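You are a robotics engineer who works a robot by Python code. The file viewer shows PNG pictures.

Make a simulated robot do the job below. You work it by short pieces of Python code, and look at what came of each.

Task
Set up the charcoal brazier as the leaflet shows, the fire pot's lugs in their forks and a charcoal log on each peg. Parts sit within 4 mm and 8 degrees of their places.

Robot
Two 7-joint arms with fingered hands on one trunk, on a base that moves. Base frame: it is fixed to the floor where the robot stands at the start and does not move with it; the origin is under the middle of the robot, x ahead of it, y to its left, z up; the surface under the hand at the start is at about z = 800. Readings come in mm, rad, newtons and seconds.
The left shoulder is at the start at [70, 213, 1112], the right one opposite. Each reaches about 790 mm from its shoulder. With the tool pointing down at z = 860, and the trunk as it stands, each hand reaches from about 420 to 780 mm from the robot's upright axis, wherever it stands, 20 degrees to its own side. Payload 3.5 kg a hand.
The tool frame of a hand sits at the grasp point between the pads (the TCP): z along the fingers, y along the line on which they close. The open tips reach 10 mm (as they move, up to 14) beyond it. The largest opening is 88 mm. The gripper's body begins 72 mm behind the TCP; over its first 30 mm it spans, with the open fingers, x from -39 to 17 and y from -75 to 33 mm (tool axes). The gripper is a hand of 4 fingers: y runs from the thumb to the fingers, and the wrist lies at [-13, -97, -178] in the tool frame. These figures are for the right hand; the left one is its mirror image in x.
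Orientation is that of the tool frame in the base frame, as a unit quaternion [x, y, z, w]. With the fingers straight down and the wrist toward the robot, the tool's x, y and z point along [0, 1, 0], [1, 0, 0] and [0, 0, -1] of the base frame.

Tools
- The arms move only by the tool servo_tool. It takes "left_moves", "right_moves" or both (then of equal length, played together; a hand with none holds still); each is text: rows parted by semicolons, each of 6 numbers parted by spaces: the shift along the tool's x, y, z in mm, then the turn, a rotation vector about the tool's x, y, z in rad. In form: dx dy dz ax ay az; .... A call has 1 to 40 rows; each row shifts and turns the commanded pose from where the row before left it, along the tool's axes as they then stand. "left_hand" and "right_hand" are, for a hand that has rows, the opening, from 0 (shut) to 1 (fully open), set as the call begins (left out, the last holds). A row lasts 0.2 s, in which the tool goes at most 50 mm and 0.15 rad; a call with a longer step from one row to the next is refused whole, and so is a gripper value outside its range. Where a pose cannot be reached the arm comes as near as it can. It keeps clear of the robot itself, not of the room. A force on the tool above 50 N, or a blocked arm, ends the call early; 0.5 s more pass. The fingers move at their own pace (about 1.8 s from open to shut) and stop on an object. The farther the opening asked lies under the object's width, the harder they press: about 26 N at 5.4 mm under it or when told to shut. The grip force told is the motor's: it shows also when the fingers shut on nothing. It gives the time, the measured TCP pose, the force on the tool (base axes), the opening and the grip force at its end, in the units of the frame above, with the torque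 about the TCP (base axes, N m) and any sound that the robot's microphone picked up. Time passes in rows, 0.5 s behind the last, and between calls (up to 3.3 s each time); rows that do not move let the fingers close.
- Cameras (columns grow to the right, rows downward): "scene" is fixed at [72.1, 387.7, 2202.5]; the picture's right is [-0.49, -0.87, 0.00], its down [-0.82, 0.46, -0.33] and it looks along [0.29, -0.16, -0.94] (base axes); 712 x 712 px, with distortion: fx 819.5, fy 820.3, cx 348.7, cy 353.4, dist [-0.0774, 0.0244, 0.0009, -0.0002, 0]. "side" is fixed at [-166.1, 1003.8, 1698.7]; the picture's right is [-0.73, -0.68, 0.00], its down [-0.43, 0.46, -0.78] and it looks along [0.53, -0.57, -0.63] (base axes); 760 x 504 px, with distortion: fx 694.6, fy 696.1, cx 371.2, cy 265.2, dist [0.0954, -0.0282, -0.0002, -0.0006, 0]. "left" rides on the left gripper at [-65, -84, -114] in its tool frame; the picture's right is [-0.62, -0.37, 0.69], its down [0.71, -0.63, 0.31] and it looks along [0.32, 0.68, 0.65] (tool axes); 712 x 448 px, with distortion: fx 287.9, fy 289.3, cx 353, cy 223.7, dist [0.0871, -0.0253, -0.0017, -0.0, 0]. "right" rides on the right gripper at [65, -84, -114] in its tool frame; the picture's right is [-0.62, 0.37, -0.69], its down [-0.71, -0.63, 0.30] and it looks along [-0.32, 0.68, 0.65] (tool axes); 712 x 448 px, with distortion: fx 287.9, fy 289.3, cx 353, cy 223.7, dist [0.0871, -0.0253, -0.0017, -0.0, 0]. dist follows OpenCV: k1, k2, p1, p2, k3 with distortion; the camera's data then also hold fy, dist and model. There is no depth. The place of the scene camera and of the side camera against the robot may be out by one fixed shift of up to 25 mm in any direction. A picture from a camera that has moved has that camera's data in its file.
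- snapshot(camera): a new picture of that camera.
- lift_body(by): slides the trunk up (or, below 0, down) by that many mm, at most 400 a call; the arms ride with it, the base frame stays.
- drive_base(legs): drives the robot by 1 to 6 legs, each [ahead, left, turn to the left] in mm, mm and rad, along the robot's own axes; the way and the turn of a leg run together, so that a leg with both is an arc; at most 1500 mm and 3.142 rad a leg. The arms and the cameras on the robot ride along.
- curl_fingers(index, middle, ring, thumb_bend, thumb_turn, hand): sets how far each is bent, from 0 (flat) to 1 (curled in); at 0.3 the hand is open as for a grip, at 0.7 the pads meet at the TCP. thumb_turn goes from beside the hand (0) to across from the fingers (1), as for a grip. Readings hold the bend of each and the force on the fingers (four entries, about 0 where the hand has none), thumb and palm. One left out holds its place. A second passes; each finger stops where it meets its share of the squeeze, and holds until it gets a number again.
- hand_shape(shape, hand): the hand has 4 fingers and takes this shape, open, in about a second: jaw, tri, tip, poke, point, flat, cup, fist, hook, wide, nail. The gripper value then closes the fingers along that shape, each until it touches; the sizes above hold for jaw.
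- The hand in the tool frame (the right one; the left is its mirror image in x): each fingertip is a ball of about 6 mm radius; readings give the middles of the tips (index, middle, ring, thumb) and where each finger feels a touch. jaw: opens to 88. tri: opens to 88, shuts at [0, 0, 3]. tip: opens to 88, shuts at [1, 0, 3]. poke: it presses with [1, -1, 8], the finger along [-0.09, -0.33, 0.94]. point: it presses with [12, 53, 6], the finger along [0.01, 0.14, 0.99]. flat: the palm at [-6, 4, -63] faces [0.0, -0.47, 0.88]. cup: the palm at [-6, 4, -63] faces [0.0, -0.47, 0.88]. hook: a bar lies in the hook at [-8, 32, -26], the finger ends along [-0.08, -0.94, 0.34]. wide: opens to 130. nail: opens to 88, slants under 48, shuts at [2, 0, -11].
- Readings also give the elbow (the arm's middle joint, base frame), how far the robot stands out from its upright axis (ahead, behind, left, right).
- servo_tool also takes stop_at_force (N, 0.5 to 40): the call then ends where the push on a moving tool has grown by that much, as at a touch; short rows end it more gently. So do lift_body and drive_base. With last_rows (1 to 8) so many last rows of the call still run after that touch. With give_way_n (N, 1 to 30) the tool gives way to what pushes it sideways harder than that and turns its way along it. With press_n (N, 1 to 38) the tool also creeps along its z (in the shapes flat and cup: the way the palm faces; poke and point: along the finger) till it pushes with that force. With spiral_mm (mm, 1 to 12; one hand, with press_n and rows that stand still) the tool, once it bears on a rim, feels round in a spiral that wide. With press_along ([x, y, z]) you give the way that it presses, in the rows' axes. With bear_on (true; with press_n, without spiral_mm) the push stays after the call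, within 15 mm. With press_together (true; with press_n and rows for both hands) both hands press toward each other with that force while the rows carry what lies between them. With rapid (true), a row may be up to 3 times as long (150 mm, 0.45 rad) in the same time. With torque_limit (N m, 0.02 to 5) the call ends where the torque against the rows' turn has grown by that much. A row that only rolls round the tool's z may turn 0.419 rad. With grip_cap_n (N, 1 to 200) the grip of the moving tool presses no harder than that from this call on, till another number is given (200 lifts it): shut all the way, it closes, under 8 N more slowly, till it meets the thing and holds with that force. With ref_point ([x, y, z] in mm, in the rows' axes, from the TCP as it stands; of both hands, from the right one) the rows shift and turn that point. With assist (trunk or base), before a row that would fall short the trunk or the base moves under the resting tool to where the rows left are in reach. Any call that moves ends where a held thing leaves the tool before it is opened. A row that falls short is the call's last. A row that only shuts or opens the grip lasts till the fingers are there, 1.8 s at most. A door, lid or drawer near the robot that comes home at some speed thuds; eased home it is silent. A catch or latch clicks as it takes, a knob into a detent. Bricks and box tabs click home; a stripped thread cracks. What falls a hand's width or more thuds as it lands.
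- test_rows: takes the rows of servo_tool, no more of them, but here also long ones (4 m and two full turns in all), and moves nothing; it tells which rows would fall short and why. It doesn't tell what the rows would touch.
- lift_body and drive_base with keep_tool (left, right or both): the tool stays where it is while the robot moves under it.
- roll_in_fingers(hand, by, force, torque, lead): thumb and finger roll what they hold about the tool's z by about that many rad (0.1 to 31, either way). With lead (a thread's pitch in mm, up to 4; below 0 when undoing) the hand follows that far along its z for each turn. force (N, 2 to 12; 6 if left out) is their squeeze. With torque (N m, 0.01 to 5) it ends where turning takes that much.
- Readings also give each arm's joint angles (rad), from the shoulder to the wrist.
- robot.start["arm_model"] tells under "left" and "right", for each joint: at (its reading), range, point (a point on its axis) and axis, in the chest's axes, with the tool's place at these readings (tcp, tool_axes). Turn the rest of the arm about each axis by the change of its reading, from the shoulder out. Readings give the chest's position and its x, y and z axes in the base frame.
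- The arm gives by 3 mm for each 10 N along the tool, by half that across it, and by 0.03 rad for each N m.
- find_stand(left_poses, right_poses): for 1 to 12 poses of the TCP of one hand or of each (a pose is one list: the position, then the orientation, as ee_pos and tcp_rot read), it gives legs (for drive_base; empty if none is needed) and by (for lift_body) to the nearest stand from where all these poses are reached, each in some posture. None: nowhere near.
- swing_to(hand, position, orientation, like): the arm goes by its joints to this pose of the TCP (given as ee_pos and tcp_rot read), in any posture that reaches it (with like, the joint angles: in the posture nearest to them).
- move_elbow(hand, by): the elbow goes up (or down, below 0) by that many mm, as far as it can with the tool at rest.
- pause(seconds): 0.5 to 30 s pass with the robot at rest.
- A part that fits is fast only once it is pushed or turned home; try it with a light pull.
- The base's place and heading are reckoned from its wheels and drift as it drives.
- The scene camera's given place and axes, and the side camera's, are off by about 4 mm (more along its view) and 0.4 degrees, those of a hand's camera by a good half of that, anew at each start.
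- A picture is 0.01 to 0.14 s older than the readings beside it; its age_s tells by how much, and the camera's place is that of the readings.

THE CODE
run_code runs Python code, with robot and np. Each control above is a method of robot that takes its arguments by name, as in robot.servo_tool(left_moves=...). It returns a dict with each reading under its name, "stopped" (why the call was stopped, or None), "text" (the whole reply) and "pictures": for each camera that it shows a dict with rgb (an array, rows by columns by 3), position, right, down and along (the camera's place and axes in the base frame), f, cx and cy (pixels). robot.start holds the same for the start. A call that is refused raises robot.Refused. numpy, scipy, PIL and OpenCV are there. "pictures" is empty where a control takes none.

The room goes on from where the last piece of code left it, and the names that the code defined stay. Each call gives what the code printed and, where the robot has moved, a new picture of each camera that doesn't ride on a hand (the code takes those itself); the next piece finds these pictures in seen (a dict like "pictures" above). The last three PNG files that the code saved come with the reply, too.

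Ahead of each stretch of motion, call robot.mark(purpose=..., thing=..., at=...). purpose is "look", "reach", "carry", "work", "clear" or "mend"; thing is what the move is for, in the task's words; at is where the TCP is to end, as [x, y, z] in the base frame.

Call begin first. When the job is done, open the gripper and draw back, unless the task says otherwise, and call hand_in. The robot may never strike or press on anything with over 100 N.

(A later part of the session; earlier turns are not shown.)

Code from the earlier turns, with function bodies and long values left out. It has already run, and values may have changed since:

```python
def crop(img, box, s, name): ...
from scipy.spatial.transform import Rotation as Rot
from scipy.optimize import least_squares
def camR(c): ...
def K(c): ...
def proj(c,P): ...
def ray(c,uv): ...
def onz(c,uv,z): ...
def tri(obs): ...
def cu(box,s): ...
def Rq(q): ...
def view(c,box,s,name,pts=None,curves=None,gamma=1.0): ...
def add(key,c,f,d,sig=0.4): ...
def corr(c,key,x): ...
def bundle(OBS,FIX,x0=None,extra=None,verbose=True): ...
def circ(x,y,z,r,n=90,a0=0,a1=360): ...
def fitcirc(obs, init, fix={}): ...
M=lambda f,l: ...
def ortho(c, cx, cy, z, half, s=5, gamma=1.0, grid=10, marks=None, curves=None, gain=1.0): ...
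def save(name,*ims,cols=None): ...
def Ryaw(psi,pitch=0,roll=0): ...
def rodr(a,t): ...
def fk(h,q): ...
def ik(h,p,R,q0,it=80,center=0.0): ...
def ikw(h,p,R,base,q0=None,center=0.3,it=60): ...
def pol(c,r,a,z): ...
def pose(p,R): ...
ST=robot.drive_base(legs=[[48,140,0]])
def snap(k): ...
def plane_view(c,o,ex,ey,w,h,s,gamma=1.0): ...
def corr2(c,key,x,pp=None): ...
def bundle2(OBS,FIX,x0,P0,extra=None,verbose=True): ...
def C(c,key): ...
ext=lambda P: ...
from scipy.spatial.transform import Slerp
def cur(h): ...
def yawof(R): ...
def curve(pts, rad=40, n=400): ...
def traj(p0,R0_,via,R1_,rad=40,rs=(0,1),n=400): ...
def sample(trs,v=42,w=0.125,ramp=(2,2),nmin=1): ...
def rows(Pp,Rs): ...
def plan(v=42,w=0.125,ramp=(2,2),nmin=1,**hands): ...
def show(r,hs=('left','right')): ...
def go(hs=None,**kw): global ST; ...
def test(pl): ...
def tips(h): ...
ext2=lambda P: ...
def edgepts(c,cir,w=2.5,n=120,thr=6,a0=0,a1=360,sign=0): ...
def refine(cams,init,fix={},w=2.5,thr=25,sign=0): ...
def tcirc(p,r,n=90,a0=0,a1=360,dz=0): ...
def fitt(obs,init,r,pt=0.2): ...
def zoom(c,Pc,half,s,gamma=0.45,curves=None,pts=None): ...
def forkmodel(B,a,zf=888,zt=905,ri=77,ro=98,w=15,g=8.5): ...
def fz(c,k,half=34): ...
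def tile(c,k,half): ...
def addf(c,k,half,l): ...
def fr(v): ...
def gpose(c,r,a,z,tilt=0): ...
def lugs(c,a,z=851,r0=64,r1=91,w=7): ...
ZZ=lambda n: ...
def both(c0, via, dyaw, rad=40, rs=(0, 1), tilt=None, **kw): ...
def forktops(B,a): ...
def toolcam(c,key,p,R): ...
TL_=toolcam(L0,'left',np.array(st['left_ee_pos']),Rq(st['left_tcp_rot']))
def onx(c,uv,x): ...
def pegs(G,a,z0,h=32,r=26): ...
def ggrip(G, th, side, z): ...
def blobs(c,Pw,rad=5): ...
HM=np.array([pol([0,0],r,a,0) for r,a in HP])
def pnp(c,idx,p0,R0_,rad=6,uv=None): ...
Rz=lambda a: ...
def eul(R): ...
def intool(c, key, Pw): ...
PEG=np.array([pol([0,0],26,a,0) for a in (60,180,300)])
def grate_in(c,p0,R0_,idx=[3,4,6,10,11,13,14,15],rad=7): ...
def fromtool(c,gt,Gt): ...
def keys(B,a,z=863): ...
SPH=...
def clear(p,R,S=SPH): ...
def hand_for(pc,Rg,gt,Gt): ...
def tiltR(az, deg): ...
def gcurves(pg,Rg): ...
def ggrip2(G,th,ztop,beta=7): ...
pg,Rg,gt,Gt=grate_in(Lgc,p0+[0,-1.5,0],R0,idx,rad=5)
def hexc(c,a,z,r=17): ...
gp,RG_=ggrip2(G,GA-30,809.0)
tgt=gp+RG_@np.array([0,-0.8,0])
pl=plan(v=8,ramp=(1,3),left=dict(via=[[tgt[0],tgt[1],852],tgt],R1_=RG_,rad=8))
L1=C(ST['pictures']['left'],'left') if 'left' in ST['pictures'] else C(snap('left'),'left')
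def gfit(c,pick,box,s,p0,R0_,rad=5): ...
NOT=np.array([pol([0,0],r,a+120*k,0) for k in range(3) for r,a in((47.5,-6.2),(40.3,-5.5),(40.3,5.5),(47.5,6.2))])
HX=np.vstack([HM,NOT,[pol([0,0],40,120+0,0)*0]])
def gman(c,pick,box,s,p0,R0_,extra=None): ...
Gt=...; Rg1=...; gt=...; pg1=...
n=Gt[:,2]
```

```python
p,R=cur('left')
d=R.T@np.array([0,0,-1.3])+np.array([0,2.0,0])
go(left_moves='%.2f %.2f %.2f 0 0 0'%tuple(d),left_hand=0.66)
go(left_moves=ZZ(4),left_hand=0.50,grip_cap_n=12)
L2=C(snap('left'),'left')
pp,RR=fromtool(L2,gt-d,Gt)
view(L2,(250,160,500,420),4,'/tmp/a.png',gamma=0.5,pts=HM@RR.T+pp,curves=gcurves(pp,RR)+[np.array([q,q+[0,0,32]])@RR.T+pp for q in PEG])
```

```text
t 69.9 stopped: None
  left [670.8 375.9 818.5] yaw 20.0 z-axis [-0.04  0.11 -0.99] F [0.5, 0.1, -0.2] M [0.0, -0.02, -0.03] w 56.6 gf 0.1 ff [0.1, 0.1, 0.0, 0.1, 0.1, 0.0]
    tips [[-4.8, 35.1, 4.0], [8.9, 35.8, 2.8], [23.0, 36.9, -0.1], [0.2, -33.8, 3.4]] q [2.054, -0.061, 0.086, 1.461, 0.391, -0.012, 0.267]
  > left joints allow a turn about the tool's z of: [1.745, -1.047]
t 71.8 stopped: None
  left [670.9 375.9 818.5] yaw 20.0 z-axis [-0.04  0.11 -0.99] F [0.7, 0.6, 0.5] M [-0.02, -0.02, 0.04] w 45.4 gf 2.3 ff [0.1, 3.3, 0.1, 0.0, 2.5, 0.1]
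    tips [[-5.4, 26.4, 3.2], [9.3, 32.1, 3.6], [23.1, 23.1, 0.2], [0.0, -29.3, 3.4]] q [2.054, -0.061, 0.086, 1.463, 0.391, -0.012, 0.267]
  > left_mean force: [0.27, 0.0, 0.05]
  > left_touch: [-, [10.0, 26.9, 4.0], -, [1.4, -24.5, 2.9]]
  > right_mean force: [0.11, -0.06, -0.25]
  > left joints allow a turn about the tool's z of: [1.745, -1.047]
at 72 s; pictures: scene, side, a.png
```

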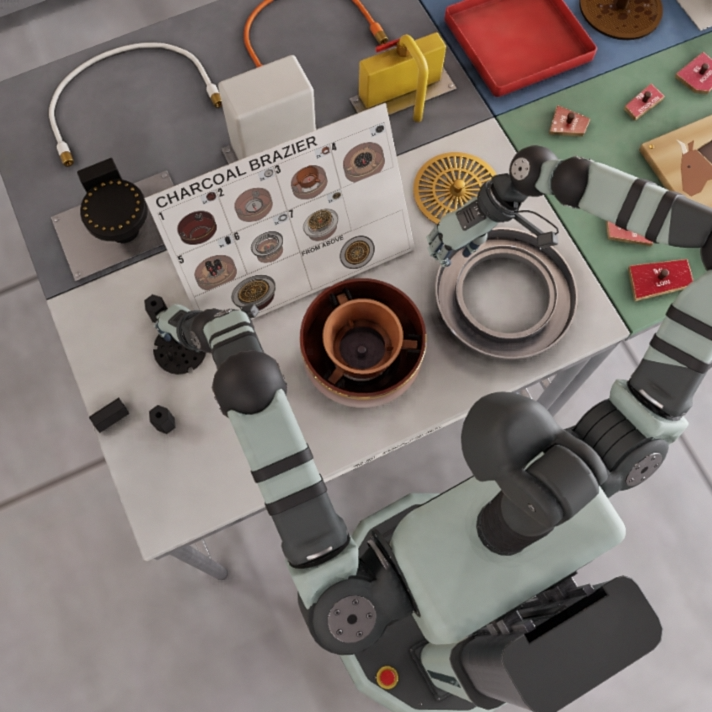

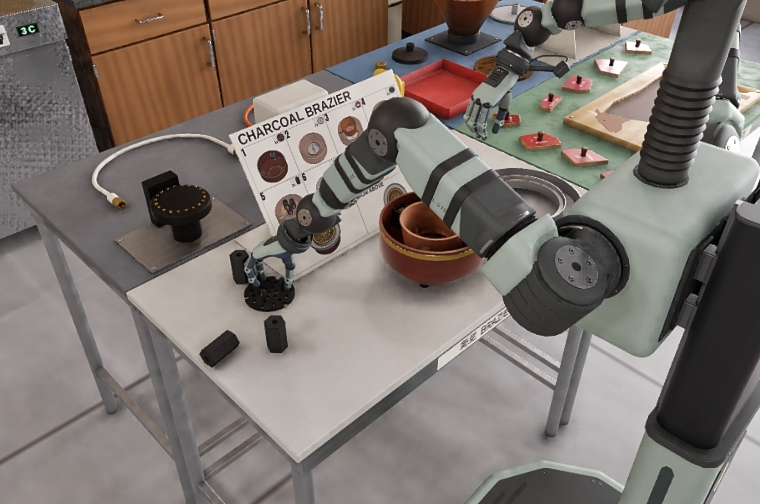

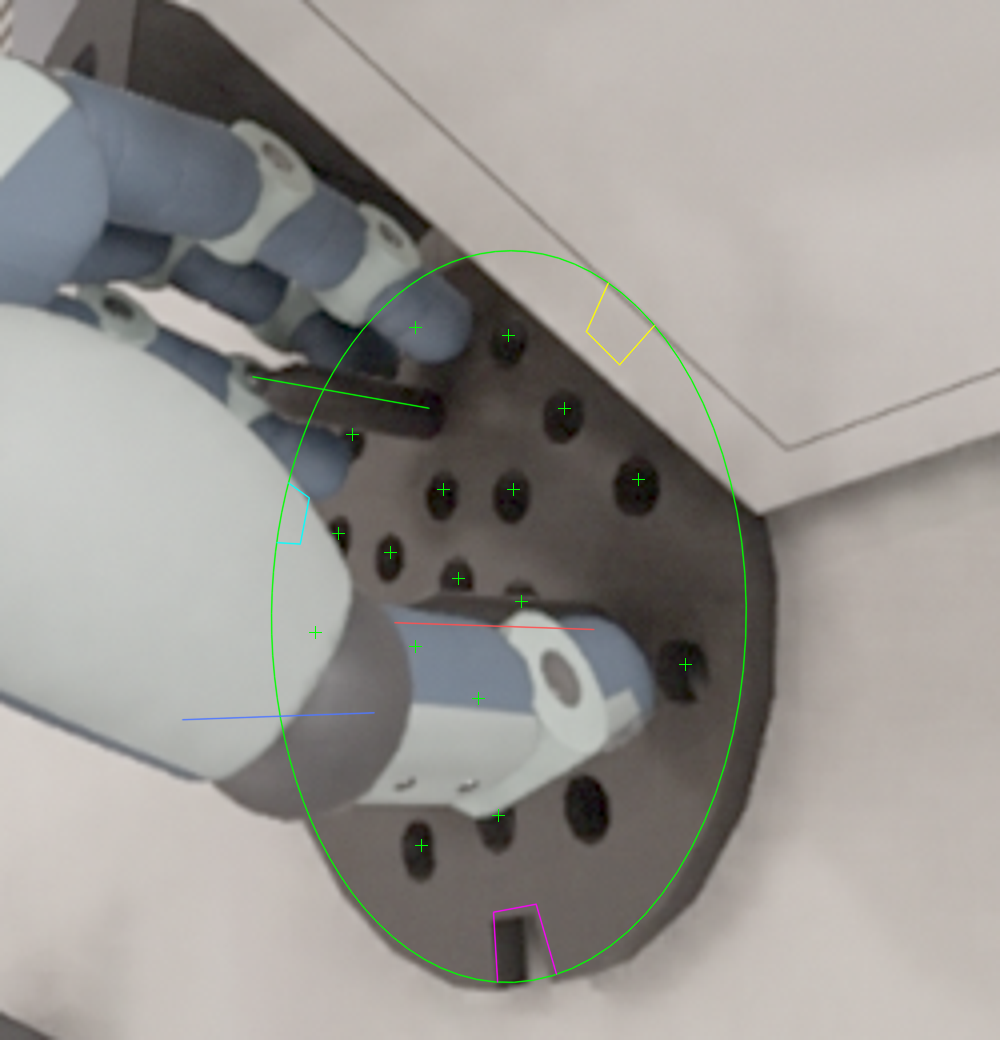

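```python
HX=np.vstack([HM,NOT,[[-29.4,19.1,0]]])
pg2,Rg2,gt,Gt=gman(L2,{13:(508,343),14:(563,417),15:(636,486),16:(683,672),10:(511,497),6:(441,497),4:(390,558),8:(419,851),29:(587,809),22:(495,917),21:(499,987)},(250,160),4,pg1,Rg1)
n=Gt[:,2]
print('tips above plate',[(round(float((np.array(t)-gt)@n-6),1)) for t in ST['left_fingertips']],ST['left_bend'])
print('tips in grate frame',((np.array(ST['left_fingertips'])-gt)@Gt).round(1))
```

```text
grate [663.9 392.8 807.9] [58.89 -0.33 -0.27] rms 0.26 | in tool [17.9 -1.6 12.6] normal [ 0.13 -0.01 -0.99]
pegs in tool [[43.3, -5.6, 15.8], [1.6, -21.8, 10.7], [8.6, 22.7, 11.3]]
tips above plate [0.2, 1.6, 6.8, 1.0] [0.51, 0.46, 0.55, 0.49, 1.0]
tips in grate frame [[  6.6 -36.5   6.2]
 [ 20.2 -28.7   7.6]
 [ 21.6 -12.7  12.8]
 [-33.4   2.7   7. ]]
at 72 s; pictures: none, as the robot has not moved
```

```python
p,R=cur('left')
d=R.T@np.array([0,0,-1.2])
go(left_moves='; '.join(['%.2f %.2f %.2f 0 0 0'%tuple(d)]*2)+'; '+ZZ(2))
```

```text
t 73.1 stopped: None
  left [671.  375.1 817.6] yaw 20.1 z-axis [-0.04  0.12 -0.99] F [0.3, -1.5, 3.0] M [-0.02, 0.02, -0.01] w 44.5 gf 5.0 ff [0.0, 3.8, 0.0, 0.1, 4.1, 0.0]
    tips [[-5.8, 26.1, 3.5], [8.7, 31.0, 3.8], [23.1, 23.1, 0.2], [0.0, -29.3, 3.4]] q [2.047, -0.061, 0.086, 1.456, 0.391, -0.01, 0.269]
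  > left_mean force: [0.07, -0.83, 2.93]
  > left_touch: [-, [11.1, 29.0, 3.8], -, [1.5, -25.2, 3.0]]
  > right_mean force: [-0.08, -0.16, -0.06]
  > left joints allow a turn about the tool's z of: [1.745, -1.047]
at 73 s; pictures: scene, side
```

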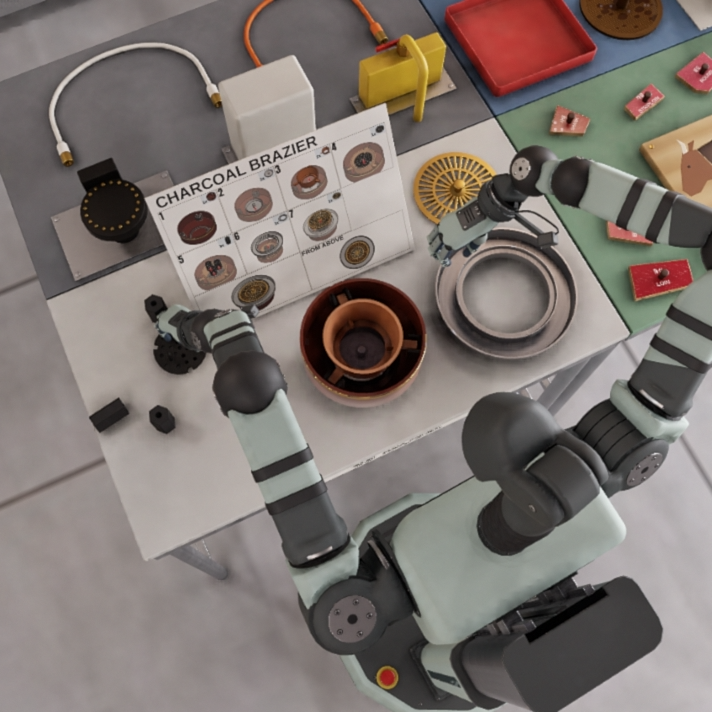

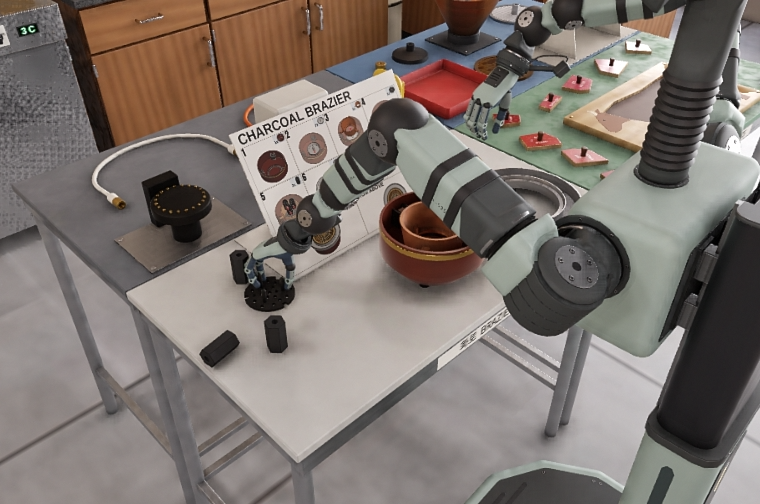

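```python
L3=C(snap('left'),'left')
pp,RR=fromtool(L3,gt,Gt)
view(L3,(290,200,460,420),6,'/tmp/a.png',gamma=0.4,pts=HM@RR.T+pp)
```

```text
at 73 s; pictures: a.png
```

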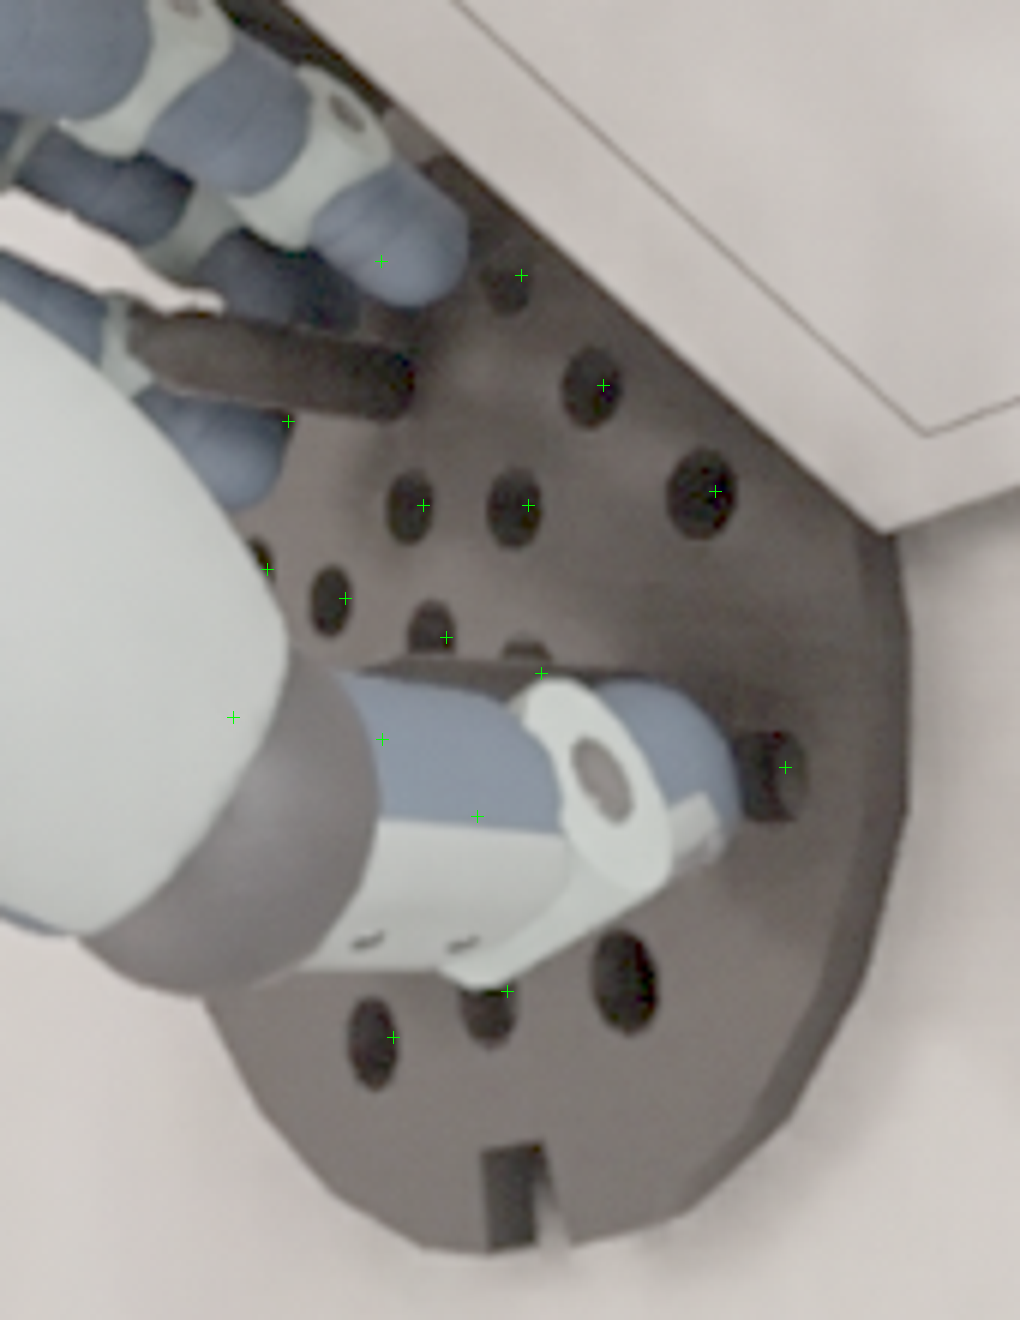

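```python
p,R=cur('left')
d=R.T@np.array([0,0,-1.1])
go(left_moves='; '.join(['%.2f %.2f %.2f 0 0 0'%tuple(d)]*2)+'; '+ZZ(2))
L3=C(snap('left'),'left')
pp,RR=fromtool(L3,gt,Gt)
view(L3,(290,200,460,420),6,'/tmp/a.png',gamma=0.4,pts=HM@RR.T+pp)
```

```text
t 74.4 stopped: None
  left [670.7 375.1 817.4] yaw 20.0 z-axis [-0.03  0.12 -0.99] F [0.0, -1.2, 4.7] M [0.03, -0.06, 0.01] w 44.5 gf 1.9 ff [1.9, 3.7, 0.0, 0.1, 3.3, 0.1]
    tips [[-5.8, 26.1, 3.5], [8.6, 30.5, 3.1], [23.1, 23.1, 0.2], [0.1, -29.2, 1.9]] q [2.044, -0.063, 0.086, 1.456, 0.393, -0.003, 0.271]
  > left_mean force: [0.14, -1.11, 4.45]
  > left_touch: [[-8.1, 27.5, 10.2], [10.0, 26.9, 3.0], -, [1.8, -25.3, 2.5]]
  > right_mean force: [-0.06, -0.09, -0.05]
  > left joints allow a turn about the tool's z of: [1.745, -1.047]
at 74 s; pictures: scene, side, a.png
```

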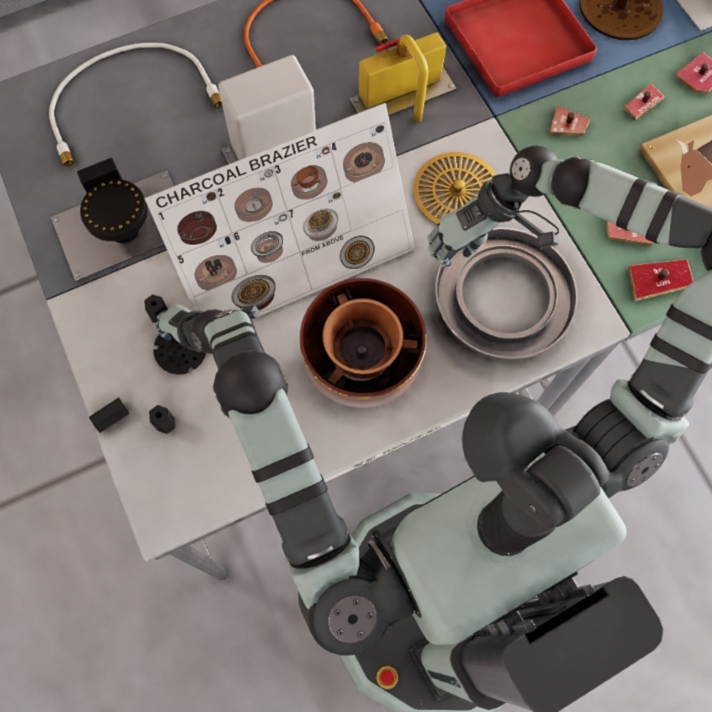

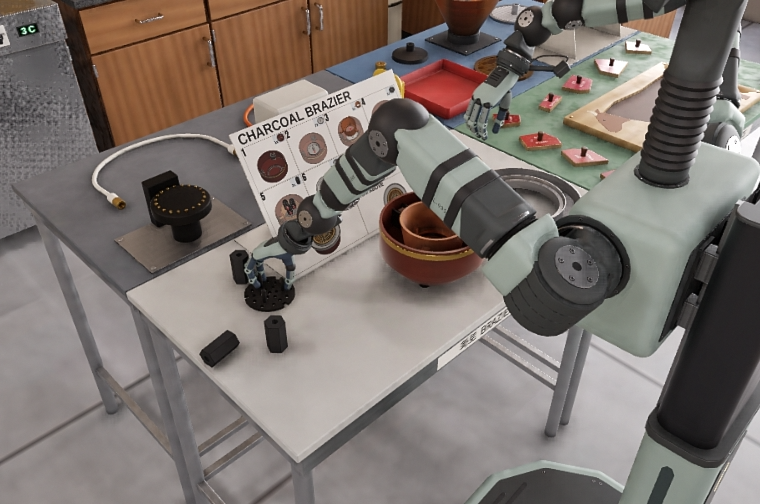

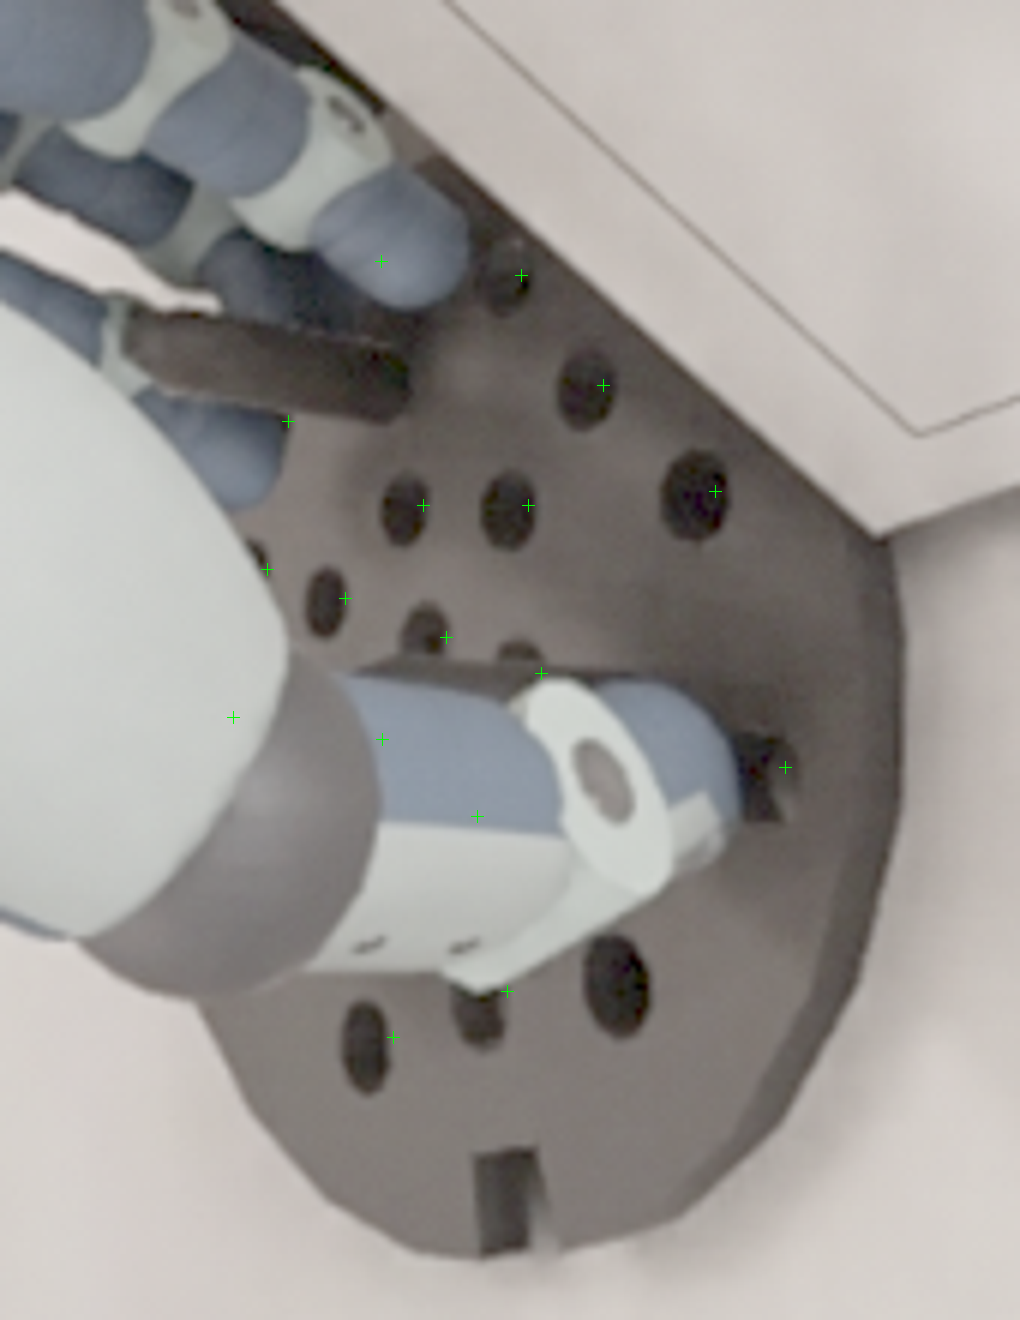

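```python
go(left_moves=ZZ(4),left_hand=0.455,grip_cap_n=36)
L3=C(snap('left'),'left')
pp,RR=fromtool(L3,gt,Gt)
view(L3,(290,200,460,420),5,'/tmp/a.png',gamma=0.4,pts=HM@RR.T+pp)
print(ST['left_bend'])
```

```text
t 75.5 stopped: stopped in row 3 (left hand): the held thing left the tool; the commanded pose is now the measured one
  left [670.3 375.4 817. ] yaw 20.1 z-axis [-0.04  0.12 -0.99] F [-0.3, -0.3, 5.6] M [-0.04, 0.15, 0.03] w 44.5 gf 0.1 ff [0.0, 0.0, 0.0, 0.0, 5.4, 0.1]
    tips [[-5.7, 34.1, 3.3], [9.7, 26.5, 2.7], [22.6, 25.3, -0.3], [0.7, -25.4, 1.9]] q [2.044, -0.063, 0.086, 1.454, 0.391, -0.009, 0.269]
  > left_mean force: [0.13, -0.76, 3.57]
  > left_touch: [-, -, -, [-3.2, -30.1, 10.1]]
  > right_mean force: [0.27, -0.14, -0.11]
  > left joints allow a turn about the tool's z of: [1.745, -1.047]
  > stopped in row 3 (left hand): the held thing left the tool; the commanded pose is now the measured one
[0.44, 0.51, 0.52, 0.55, 1.0]
at 76 s; pictures: scene, side, a.png
```

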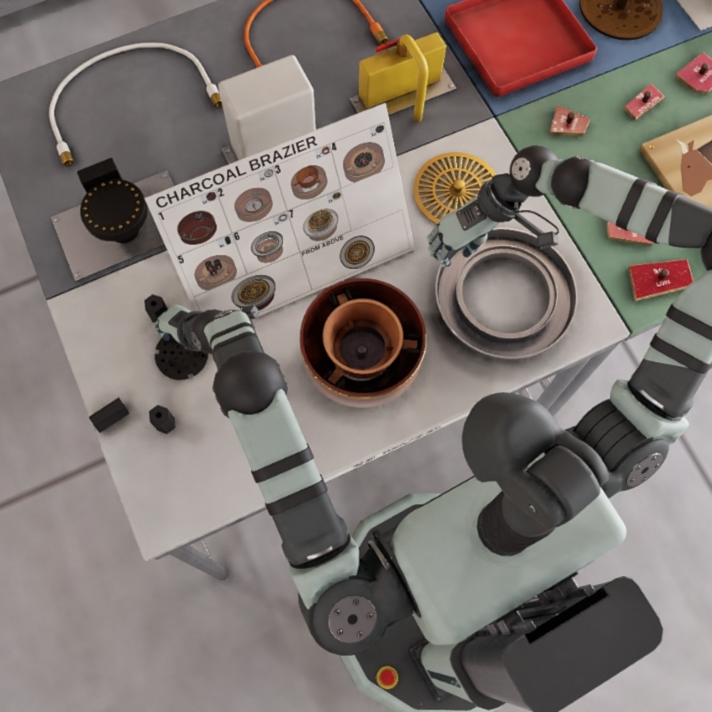

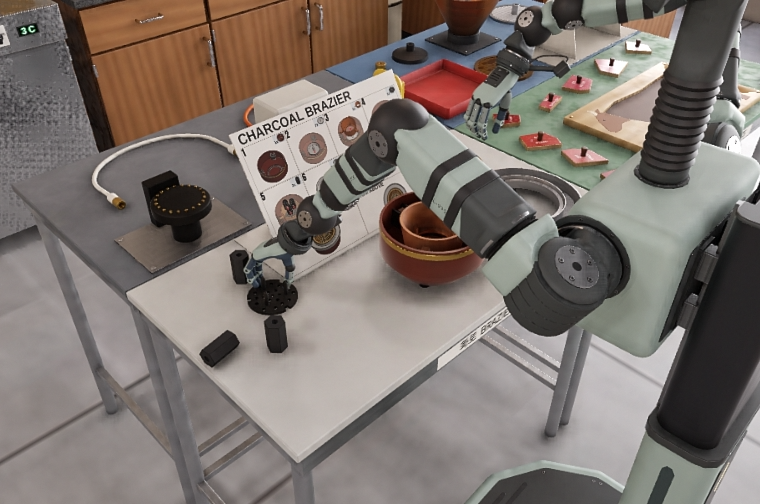

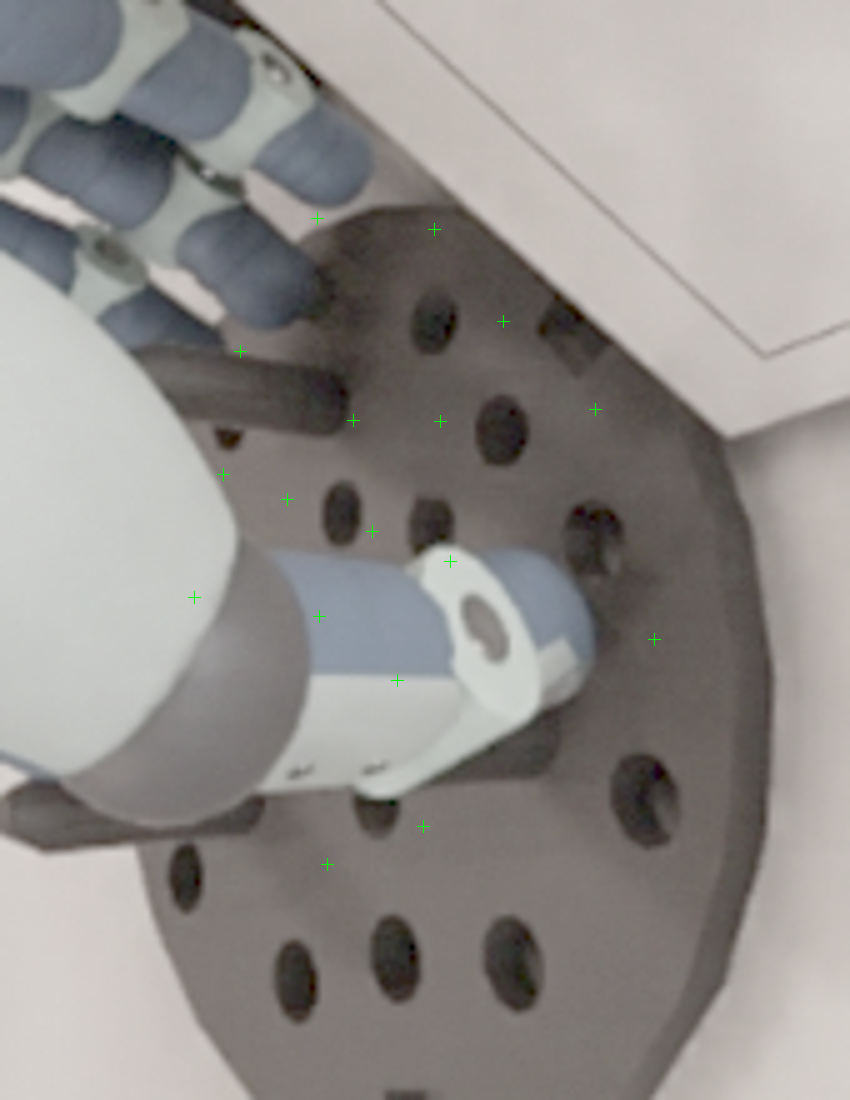

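```python
view(L3,(270,190,480,448),5,'/tmp/a.png',gamma=0.45)
pg3,Rg3,gt,Gt=gman(L3,{13:(434,322),14:(501,430),15:(595,540),16:(645,800),6:(342,513),8:(296,981),12:(395,958),29:(513,963)},(290,200),5,pg2+[-8,-6,0],Rg2)
view(L3,(270,190,480,448),5,'/tmp/a.png',gamma=0.45,pts=HX@Rg3.T+pg3,curves=gcurves(pg3,Rg3)+[np.array([q,q+[0,0,32]])@Rg3.T+pg3 for q in PEG])
print(SPH)
Sd=C(seen['side'],'side'); Sc=C(seen['scene'],'scene')
save('/tmp/b.png',zoom(Sc,[650,390,810],50,8,0.5),zoom(Sd,[650,390,810],50,8,0.5))
```

```text
grate [651.8 394.4 808.5] [56.05  0.09  0.12] rms 0.10 | in tool [ 23.9 -11.   10.3] normal [ 0.12  0.   -0.99]
pegs in tool [[49.5, -13.7, 13.3], [8.7, -32.0, 8.4], [13.4, 12.8, 9.1]]
[[  0.  -23.    1.6   6.5]
 [  0.  -30.  -17.    8. ]
 [  0.  -35.  -32.    8.5]
 [  0.  -38.  -45.   11. ]
 [  8.5  35.5   4.    6. ]
 [  9.   37.  -12.    7. ]
 [ 10.   37.  -32.    8. ]
 [ 10.   33.  -45.    8. ]
 [ 23.5   9.3  -0.4   6. ]
 [ 25.   17.  -12.    7. ]
 [ 26.   24.  -30.    8. ]
 [ 28.   24.  -45.    8. ]]
at 76 s; pictures: a.png, z.png, b.png
```

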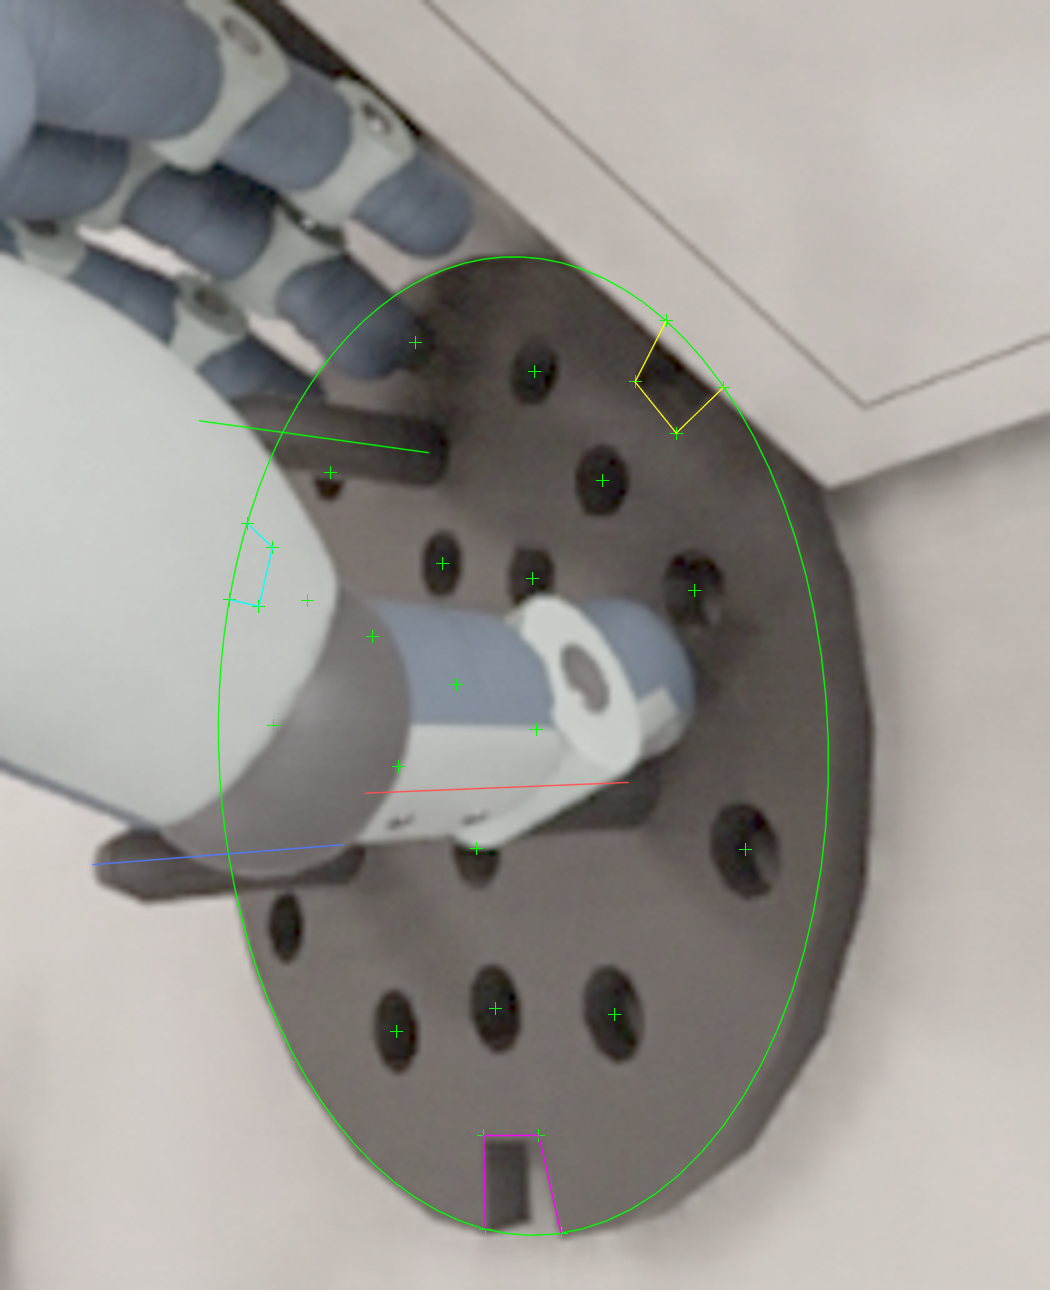

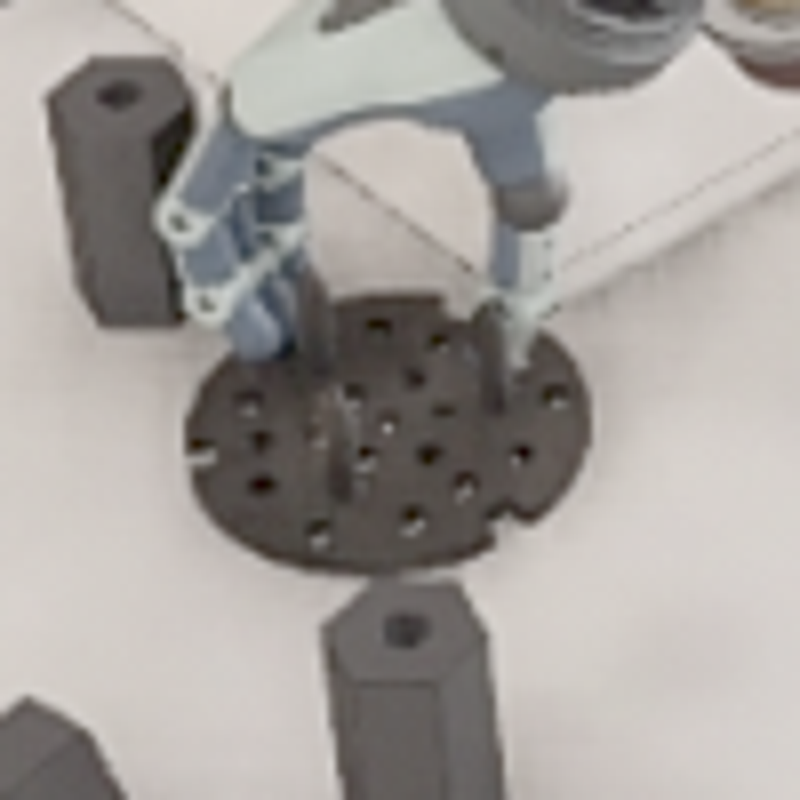

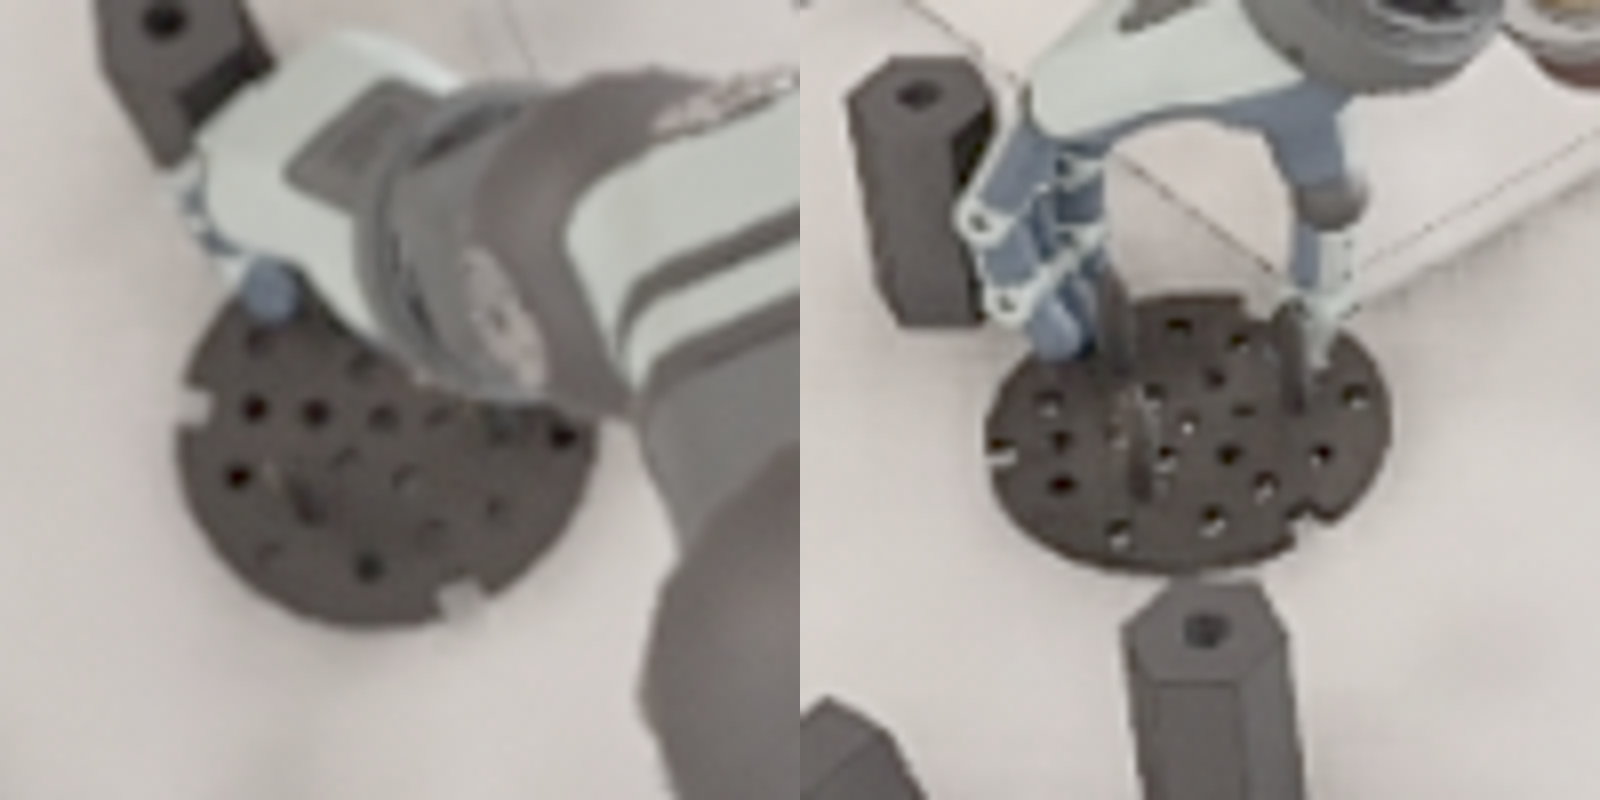

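```python
def rel(pts,Rs=None):
    # rows from a list of poses in the base frame, starting at the reading
    p,R=cur('left'); Pp=np.array([p]+list(pts)); RR=np.array([R]+(list(Rs) if Rs is not None else [R]*len(pts)))
    return rows(Pp,RR)
p,R=cur('left')
pgc=p+R@gt; Rgc=R@Gt      # grate by the camera, tied to this reading
G=pgc[:2].copy(); GA=np.degrees(np.arctan2(Rgc[1,0],Rgc[0,0])); print(pgc,GA)
RG_=Ryaw(GA-30-9,pitch=2,roll=7)
mid=pol(G,13,GA-120,pgc[2]+8.5)
hov=mid-RG_@np.array([4.2,0.2,3.0-3.0]); hov[2]=p[2]+4
print('hover',hov,'pegs in tool',((PEG@Rgc.T+pgc+[0,0,9]-hov)@RG_).round(1))
robot.mark(purpose='mend',thing='grate',at=[float(x) for x in hov])
a=p+R@np.array([-2.8,0,0])+[0,0,4.3]
go(left_moves=rel([a]))
p,R=cur('left')
b=a+R@np.array([0,-4,0]); c=a+R@np.array([0.5,-10.5,0]); 
d=0.5*(c+hov)+R@np.array([0,-0.5,0])
S=Slerp([0,1],Rot.from_matrix([R,RG_]))
go(left_moves=rows(np.array([a,a,b,c,d,hov]),S([0,0,0,0,0.5,1]).as_matrix()),left_hand=0.70,grip_cap_n=200)
L4=C(snap('left'),'left')
view(L4,(270,190,480,448),5,'/tmp/a.png',gamma=0.45,pts=HX@Rg3.T+pg3)
```

```text
[651.46 395.07 809.67] 56.0624690509058
hover [658.19 379.34 821.  ] pegs in tool [[ 42.1  -5.8   7.6]
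 [  0.3 -21.9   3.2]
 [  7.4  22.5   2.5]]
t 76.2 stopped: None
  left [670.2 371.3 817.4] yaw 20.1 z-axis [-0.04  0.11 -0.99] F [0.1, 0.3, 0.1] M [-0.02, -0.04, 0.0] w 41.1 gf 0.0 ff [0.0, 0.0, 0.0, 0.1, 0.1, 0.0]
    tips [[-4.6, 25.7, 3.4], [8.4, 25.6, 2.9], [22.6, 25.3, -0.3], [-0.1, -27.3, 1.7]] q [2.051, -0.068, 0.091, 1.459, 0.396, -0.014, 0.272]
  > left joints allow a turn about the tool's z of: [1.745, -1.047]
t 78.2 stopped: None
  left [657.5 378.6 818.3] yaw 17.2 z-axis [-0.07  0.11 -0.99] F [-0.1, 0.1, 0.2] M [-0.05, -0.02, 0.0] w 60.3 gf 0.1 ff [0.0, 0.0, 0.1, 0.1, 0.0, 0.0]
    tips [[-6.1, 35.9, 2.7], [8.9, 37.1, 2.0], [23.7, 37.4, 0.0], [-0.1, -37.2, 2.0]] q [2.082, -0.038, 0.075, 1.515, 0.344, -0.005, 0.209]
  > left joints allow a turn about the tool's z of: [1.92, -1.396]
at 78 s; pictures: scene, side, a.png
```

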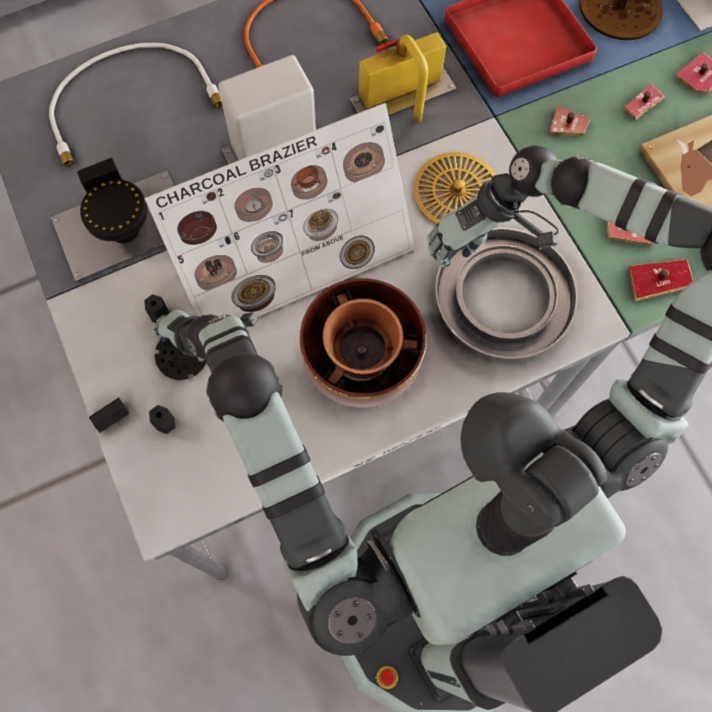

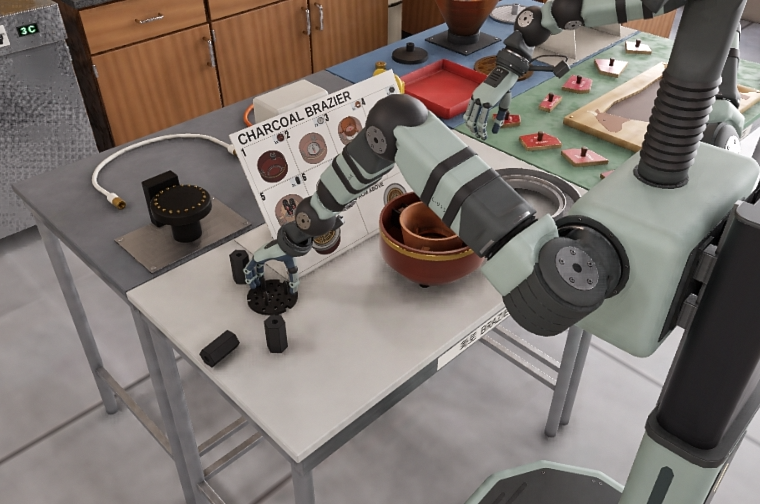

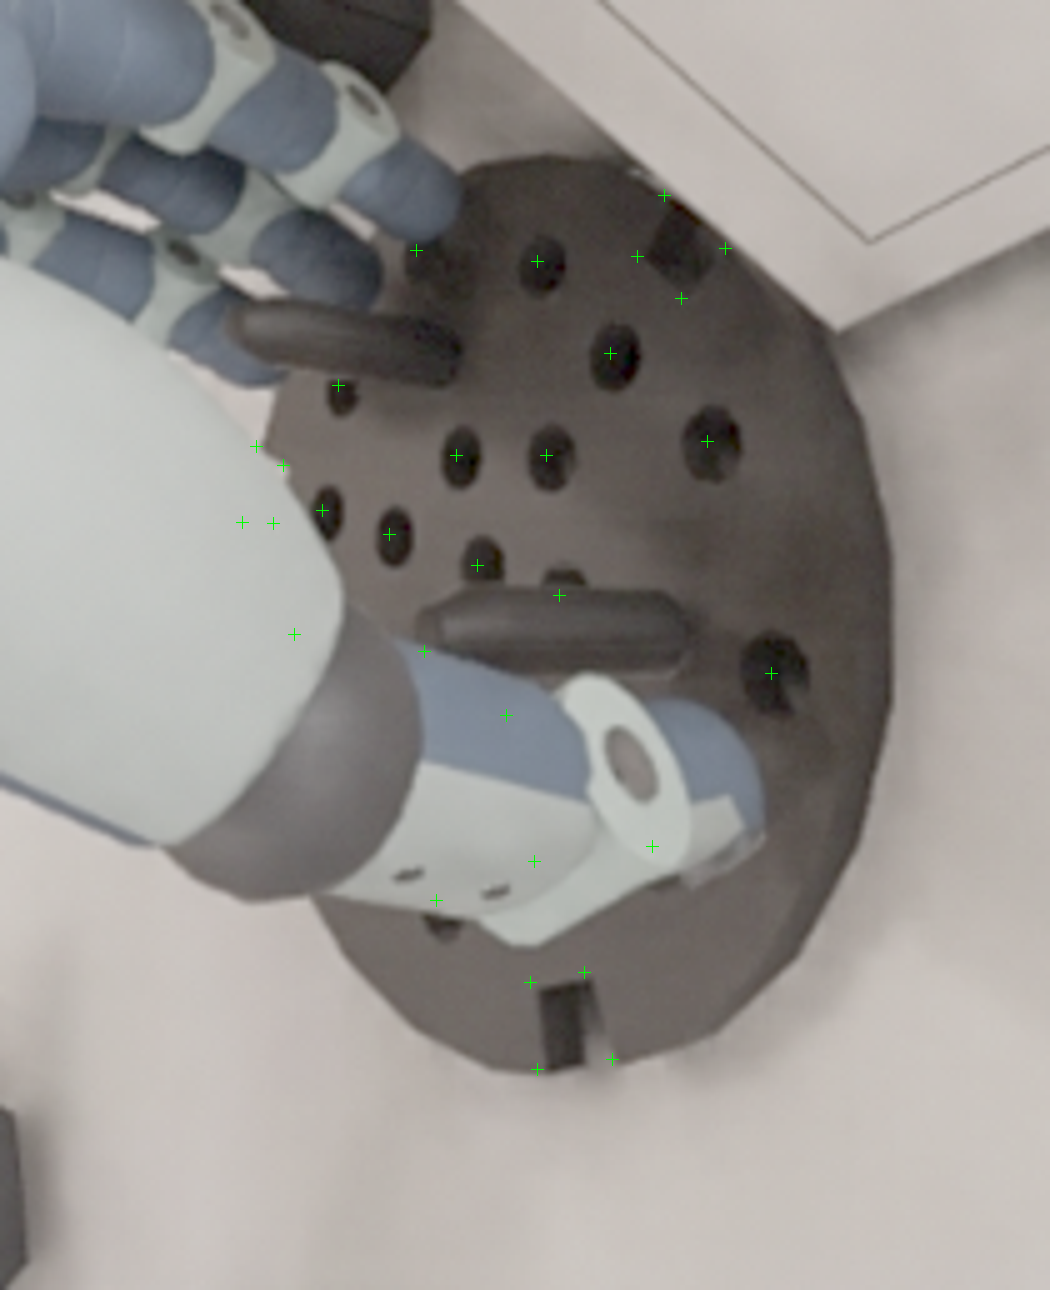

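```python
pg4,Rg4,gt,Gt=gman(L4,{13:(542,266),14:(615,357),15:(712,444),16:(775,674),10:(551,458),6:(461,457),4:(394,537),1:(328,513),22:(538,988),23:(589,978)},(270,190),5,pg3,Rg3)
def pegat(z=3):
    out=[]
    for q in PEG:
        b=q@Gt.T+gt; out.append(b+Gt[:,2]*(z-b[2])/Gt[2,2])
    return np.array(out).round(1)
print(pegat())
n=Gt[:,2]
print('tips above plate',[(round(float((np.array(t)-gt)@n-6),1)) for t in ST['left_fingertips']],ST['left_bend'])
```

```text
grate [651.2 394.  808.2] [56.29  0.49 -0.27] rms 0.21 | in tool [15.3 -2.1 11.7] normal [ 0.13 -0.03 -0.99]
pegs in tool [[40.7, -6.2, 15.0], [-1.0, -22.3, 10.2], [6.1, 22.1, 9.9]]
[[ 42.3  -6.5   3. ]
 [ -0.1 -22.5   3. ]
 [  7.   22.    3. ]]
tips above plate [-0.8, 1.7, 5.6, 2.6] [0.43, 0.42, 0.42, 0.43, 0.99]
at 78 s; pictures: none, as the robot has not moved
```

```python
ST=robot.curl_fingers(index=0.57,ring=0.62,hand='left'); show(ST,['left']); print(ST['left_bend'])
L5=C(snap('left'),'left')
pp,RR=fromtool(L5,gt,Gt)
view(L5,(270,190,480,448),5,'/tmp/a.png',gamma=0.45,pts=HX@RR.T+pp)
```

```text
t 79.1 stopped: None
  left [657.5 378.1 818.2] yaw 17.2 z-axis [-0.07  0.11 -0.99] F [0.0, -0.1, 0.0] M [0.02, 0.04, 0.01] w 44.1 gf 0.0 ff [0.1, 0.1, 0.0, 0.0, 0.0, 0.1]
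    tips [[-4.4, 21.1, 3.0], [8.9, 37.1, 2.0], [22.4, 16.3, 0.9], [-0.1, -37.2, 2.0]] q [2.082, -0.038, 0.075, 1.515, 0.346, -0.003, 0.211]
  > left_mean force: [-0.09, -0.03, 0.1]
  > right_mean force: [0.01, -0.13, -0.37]
[0.56, 0.42, 0.61, 0.43, 0.99]
at 79 s; pictures: scene, side, a.png
```

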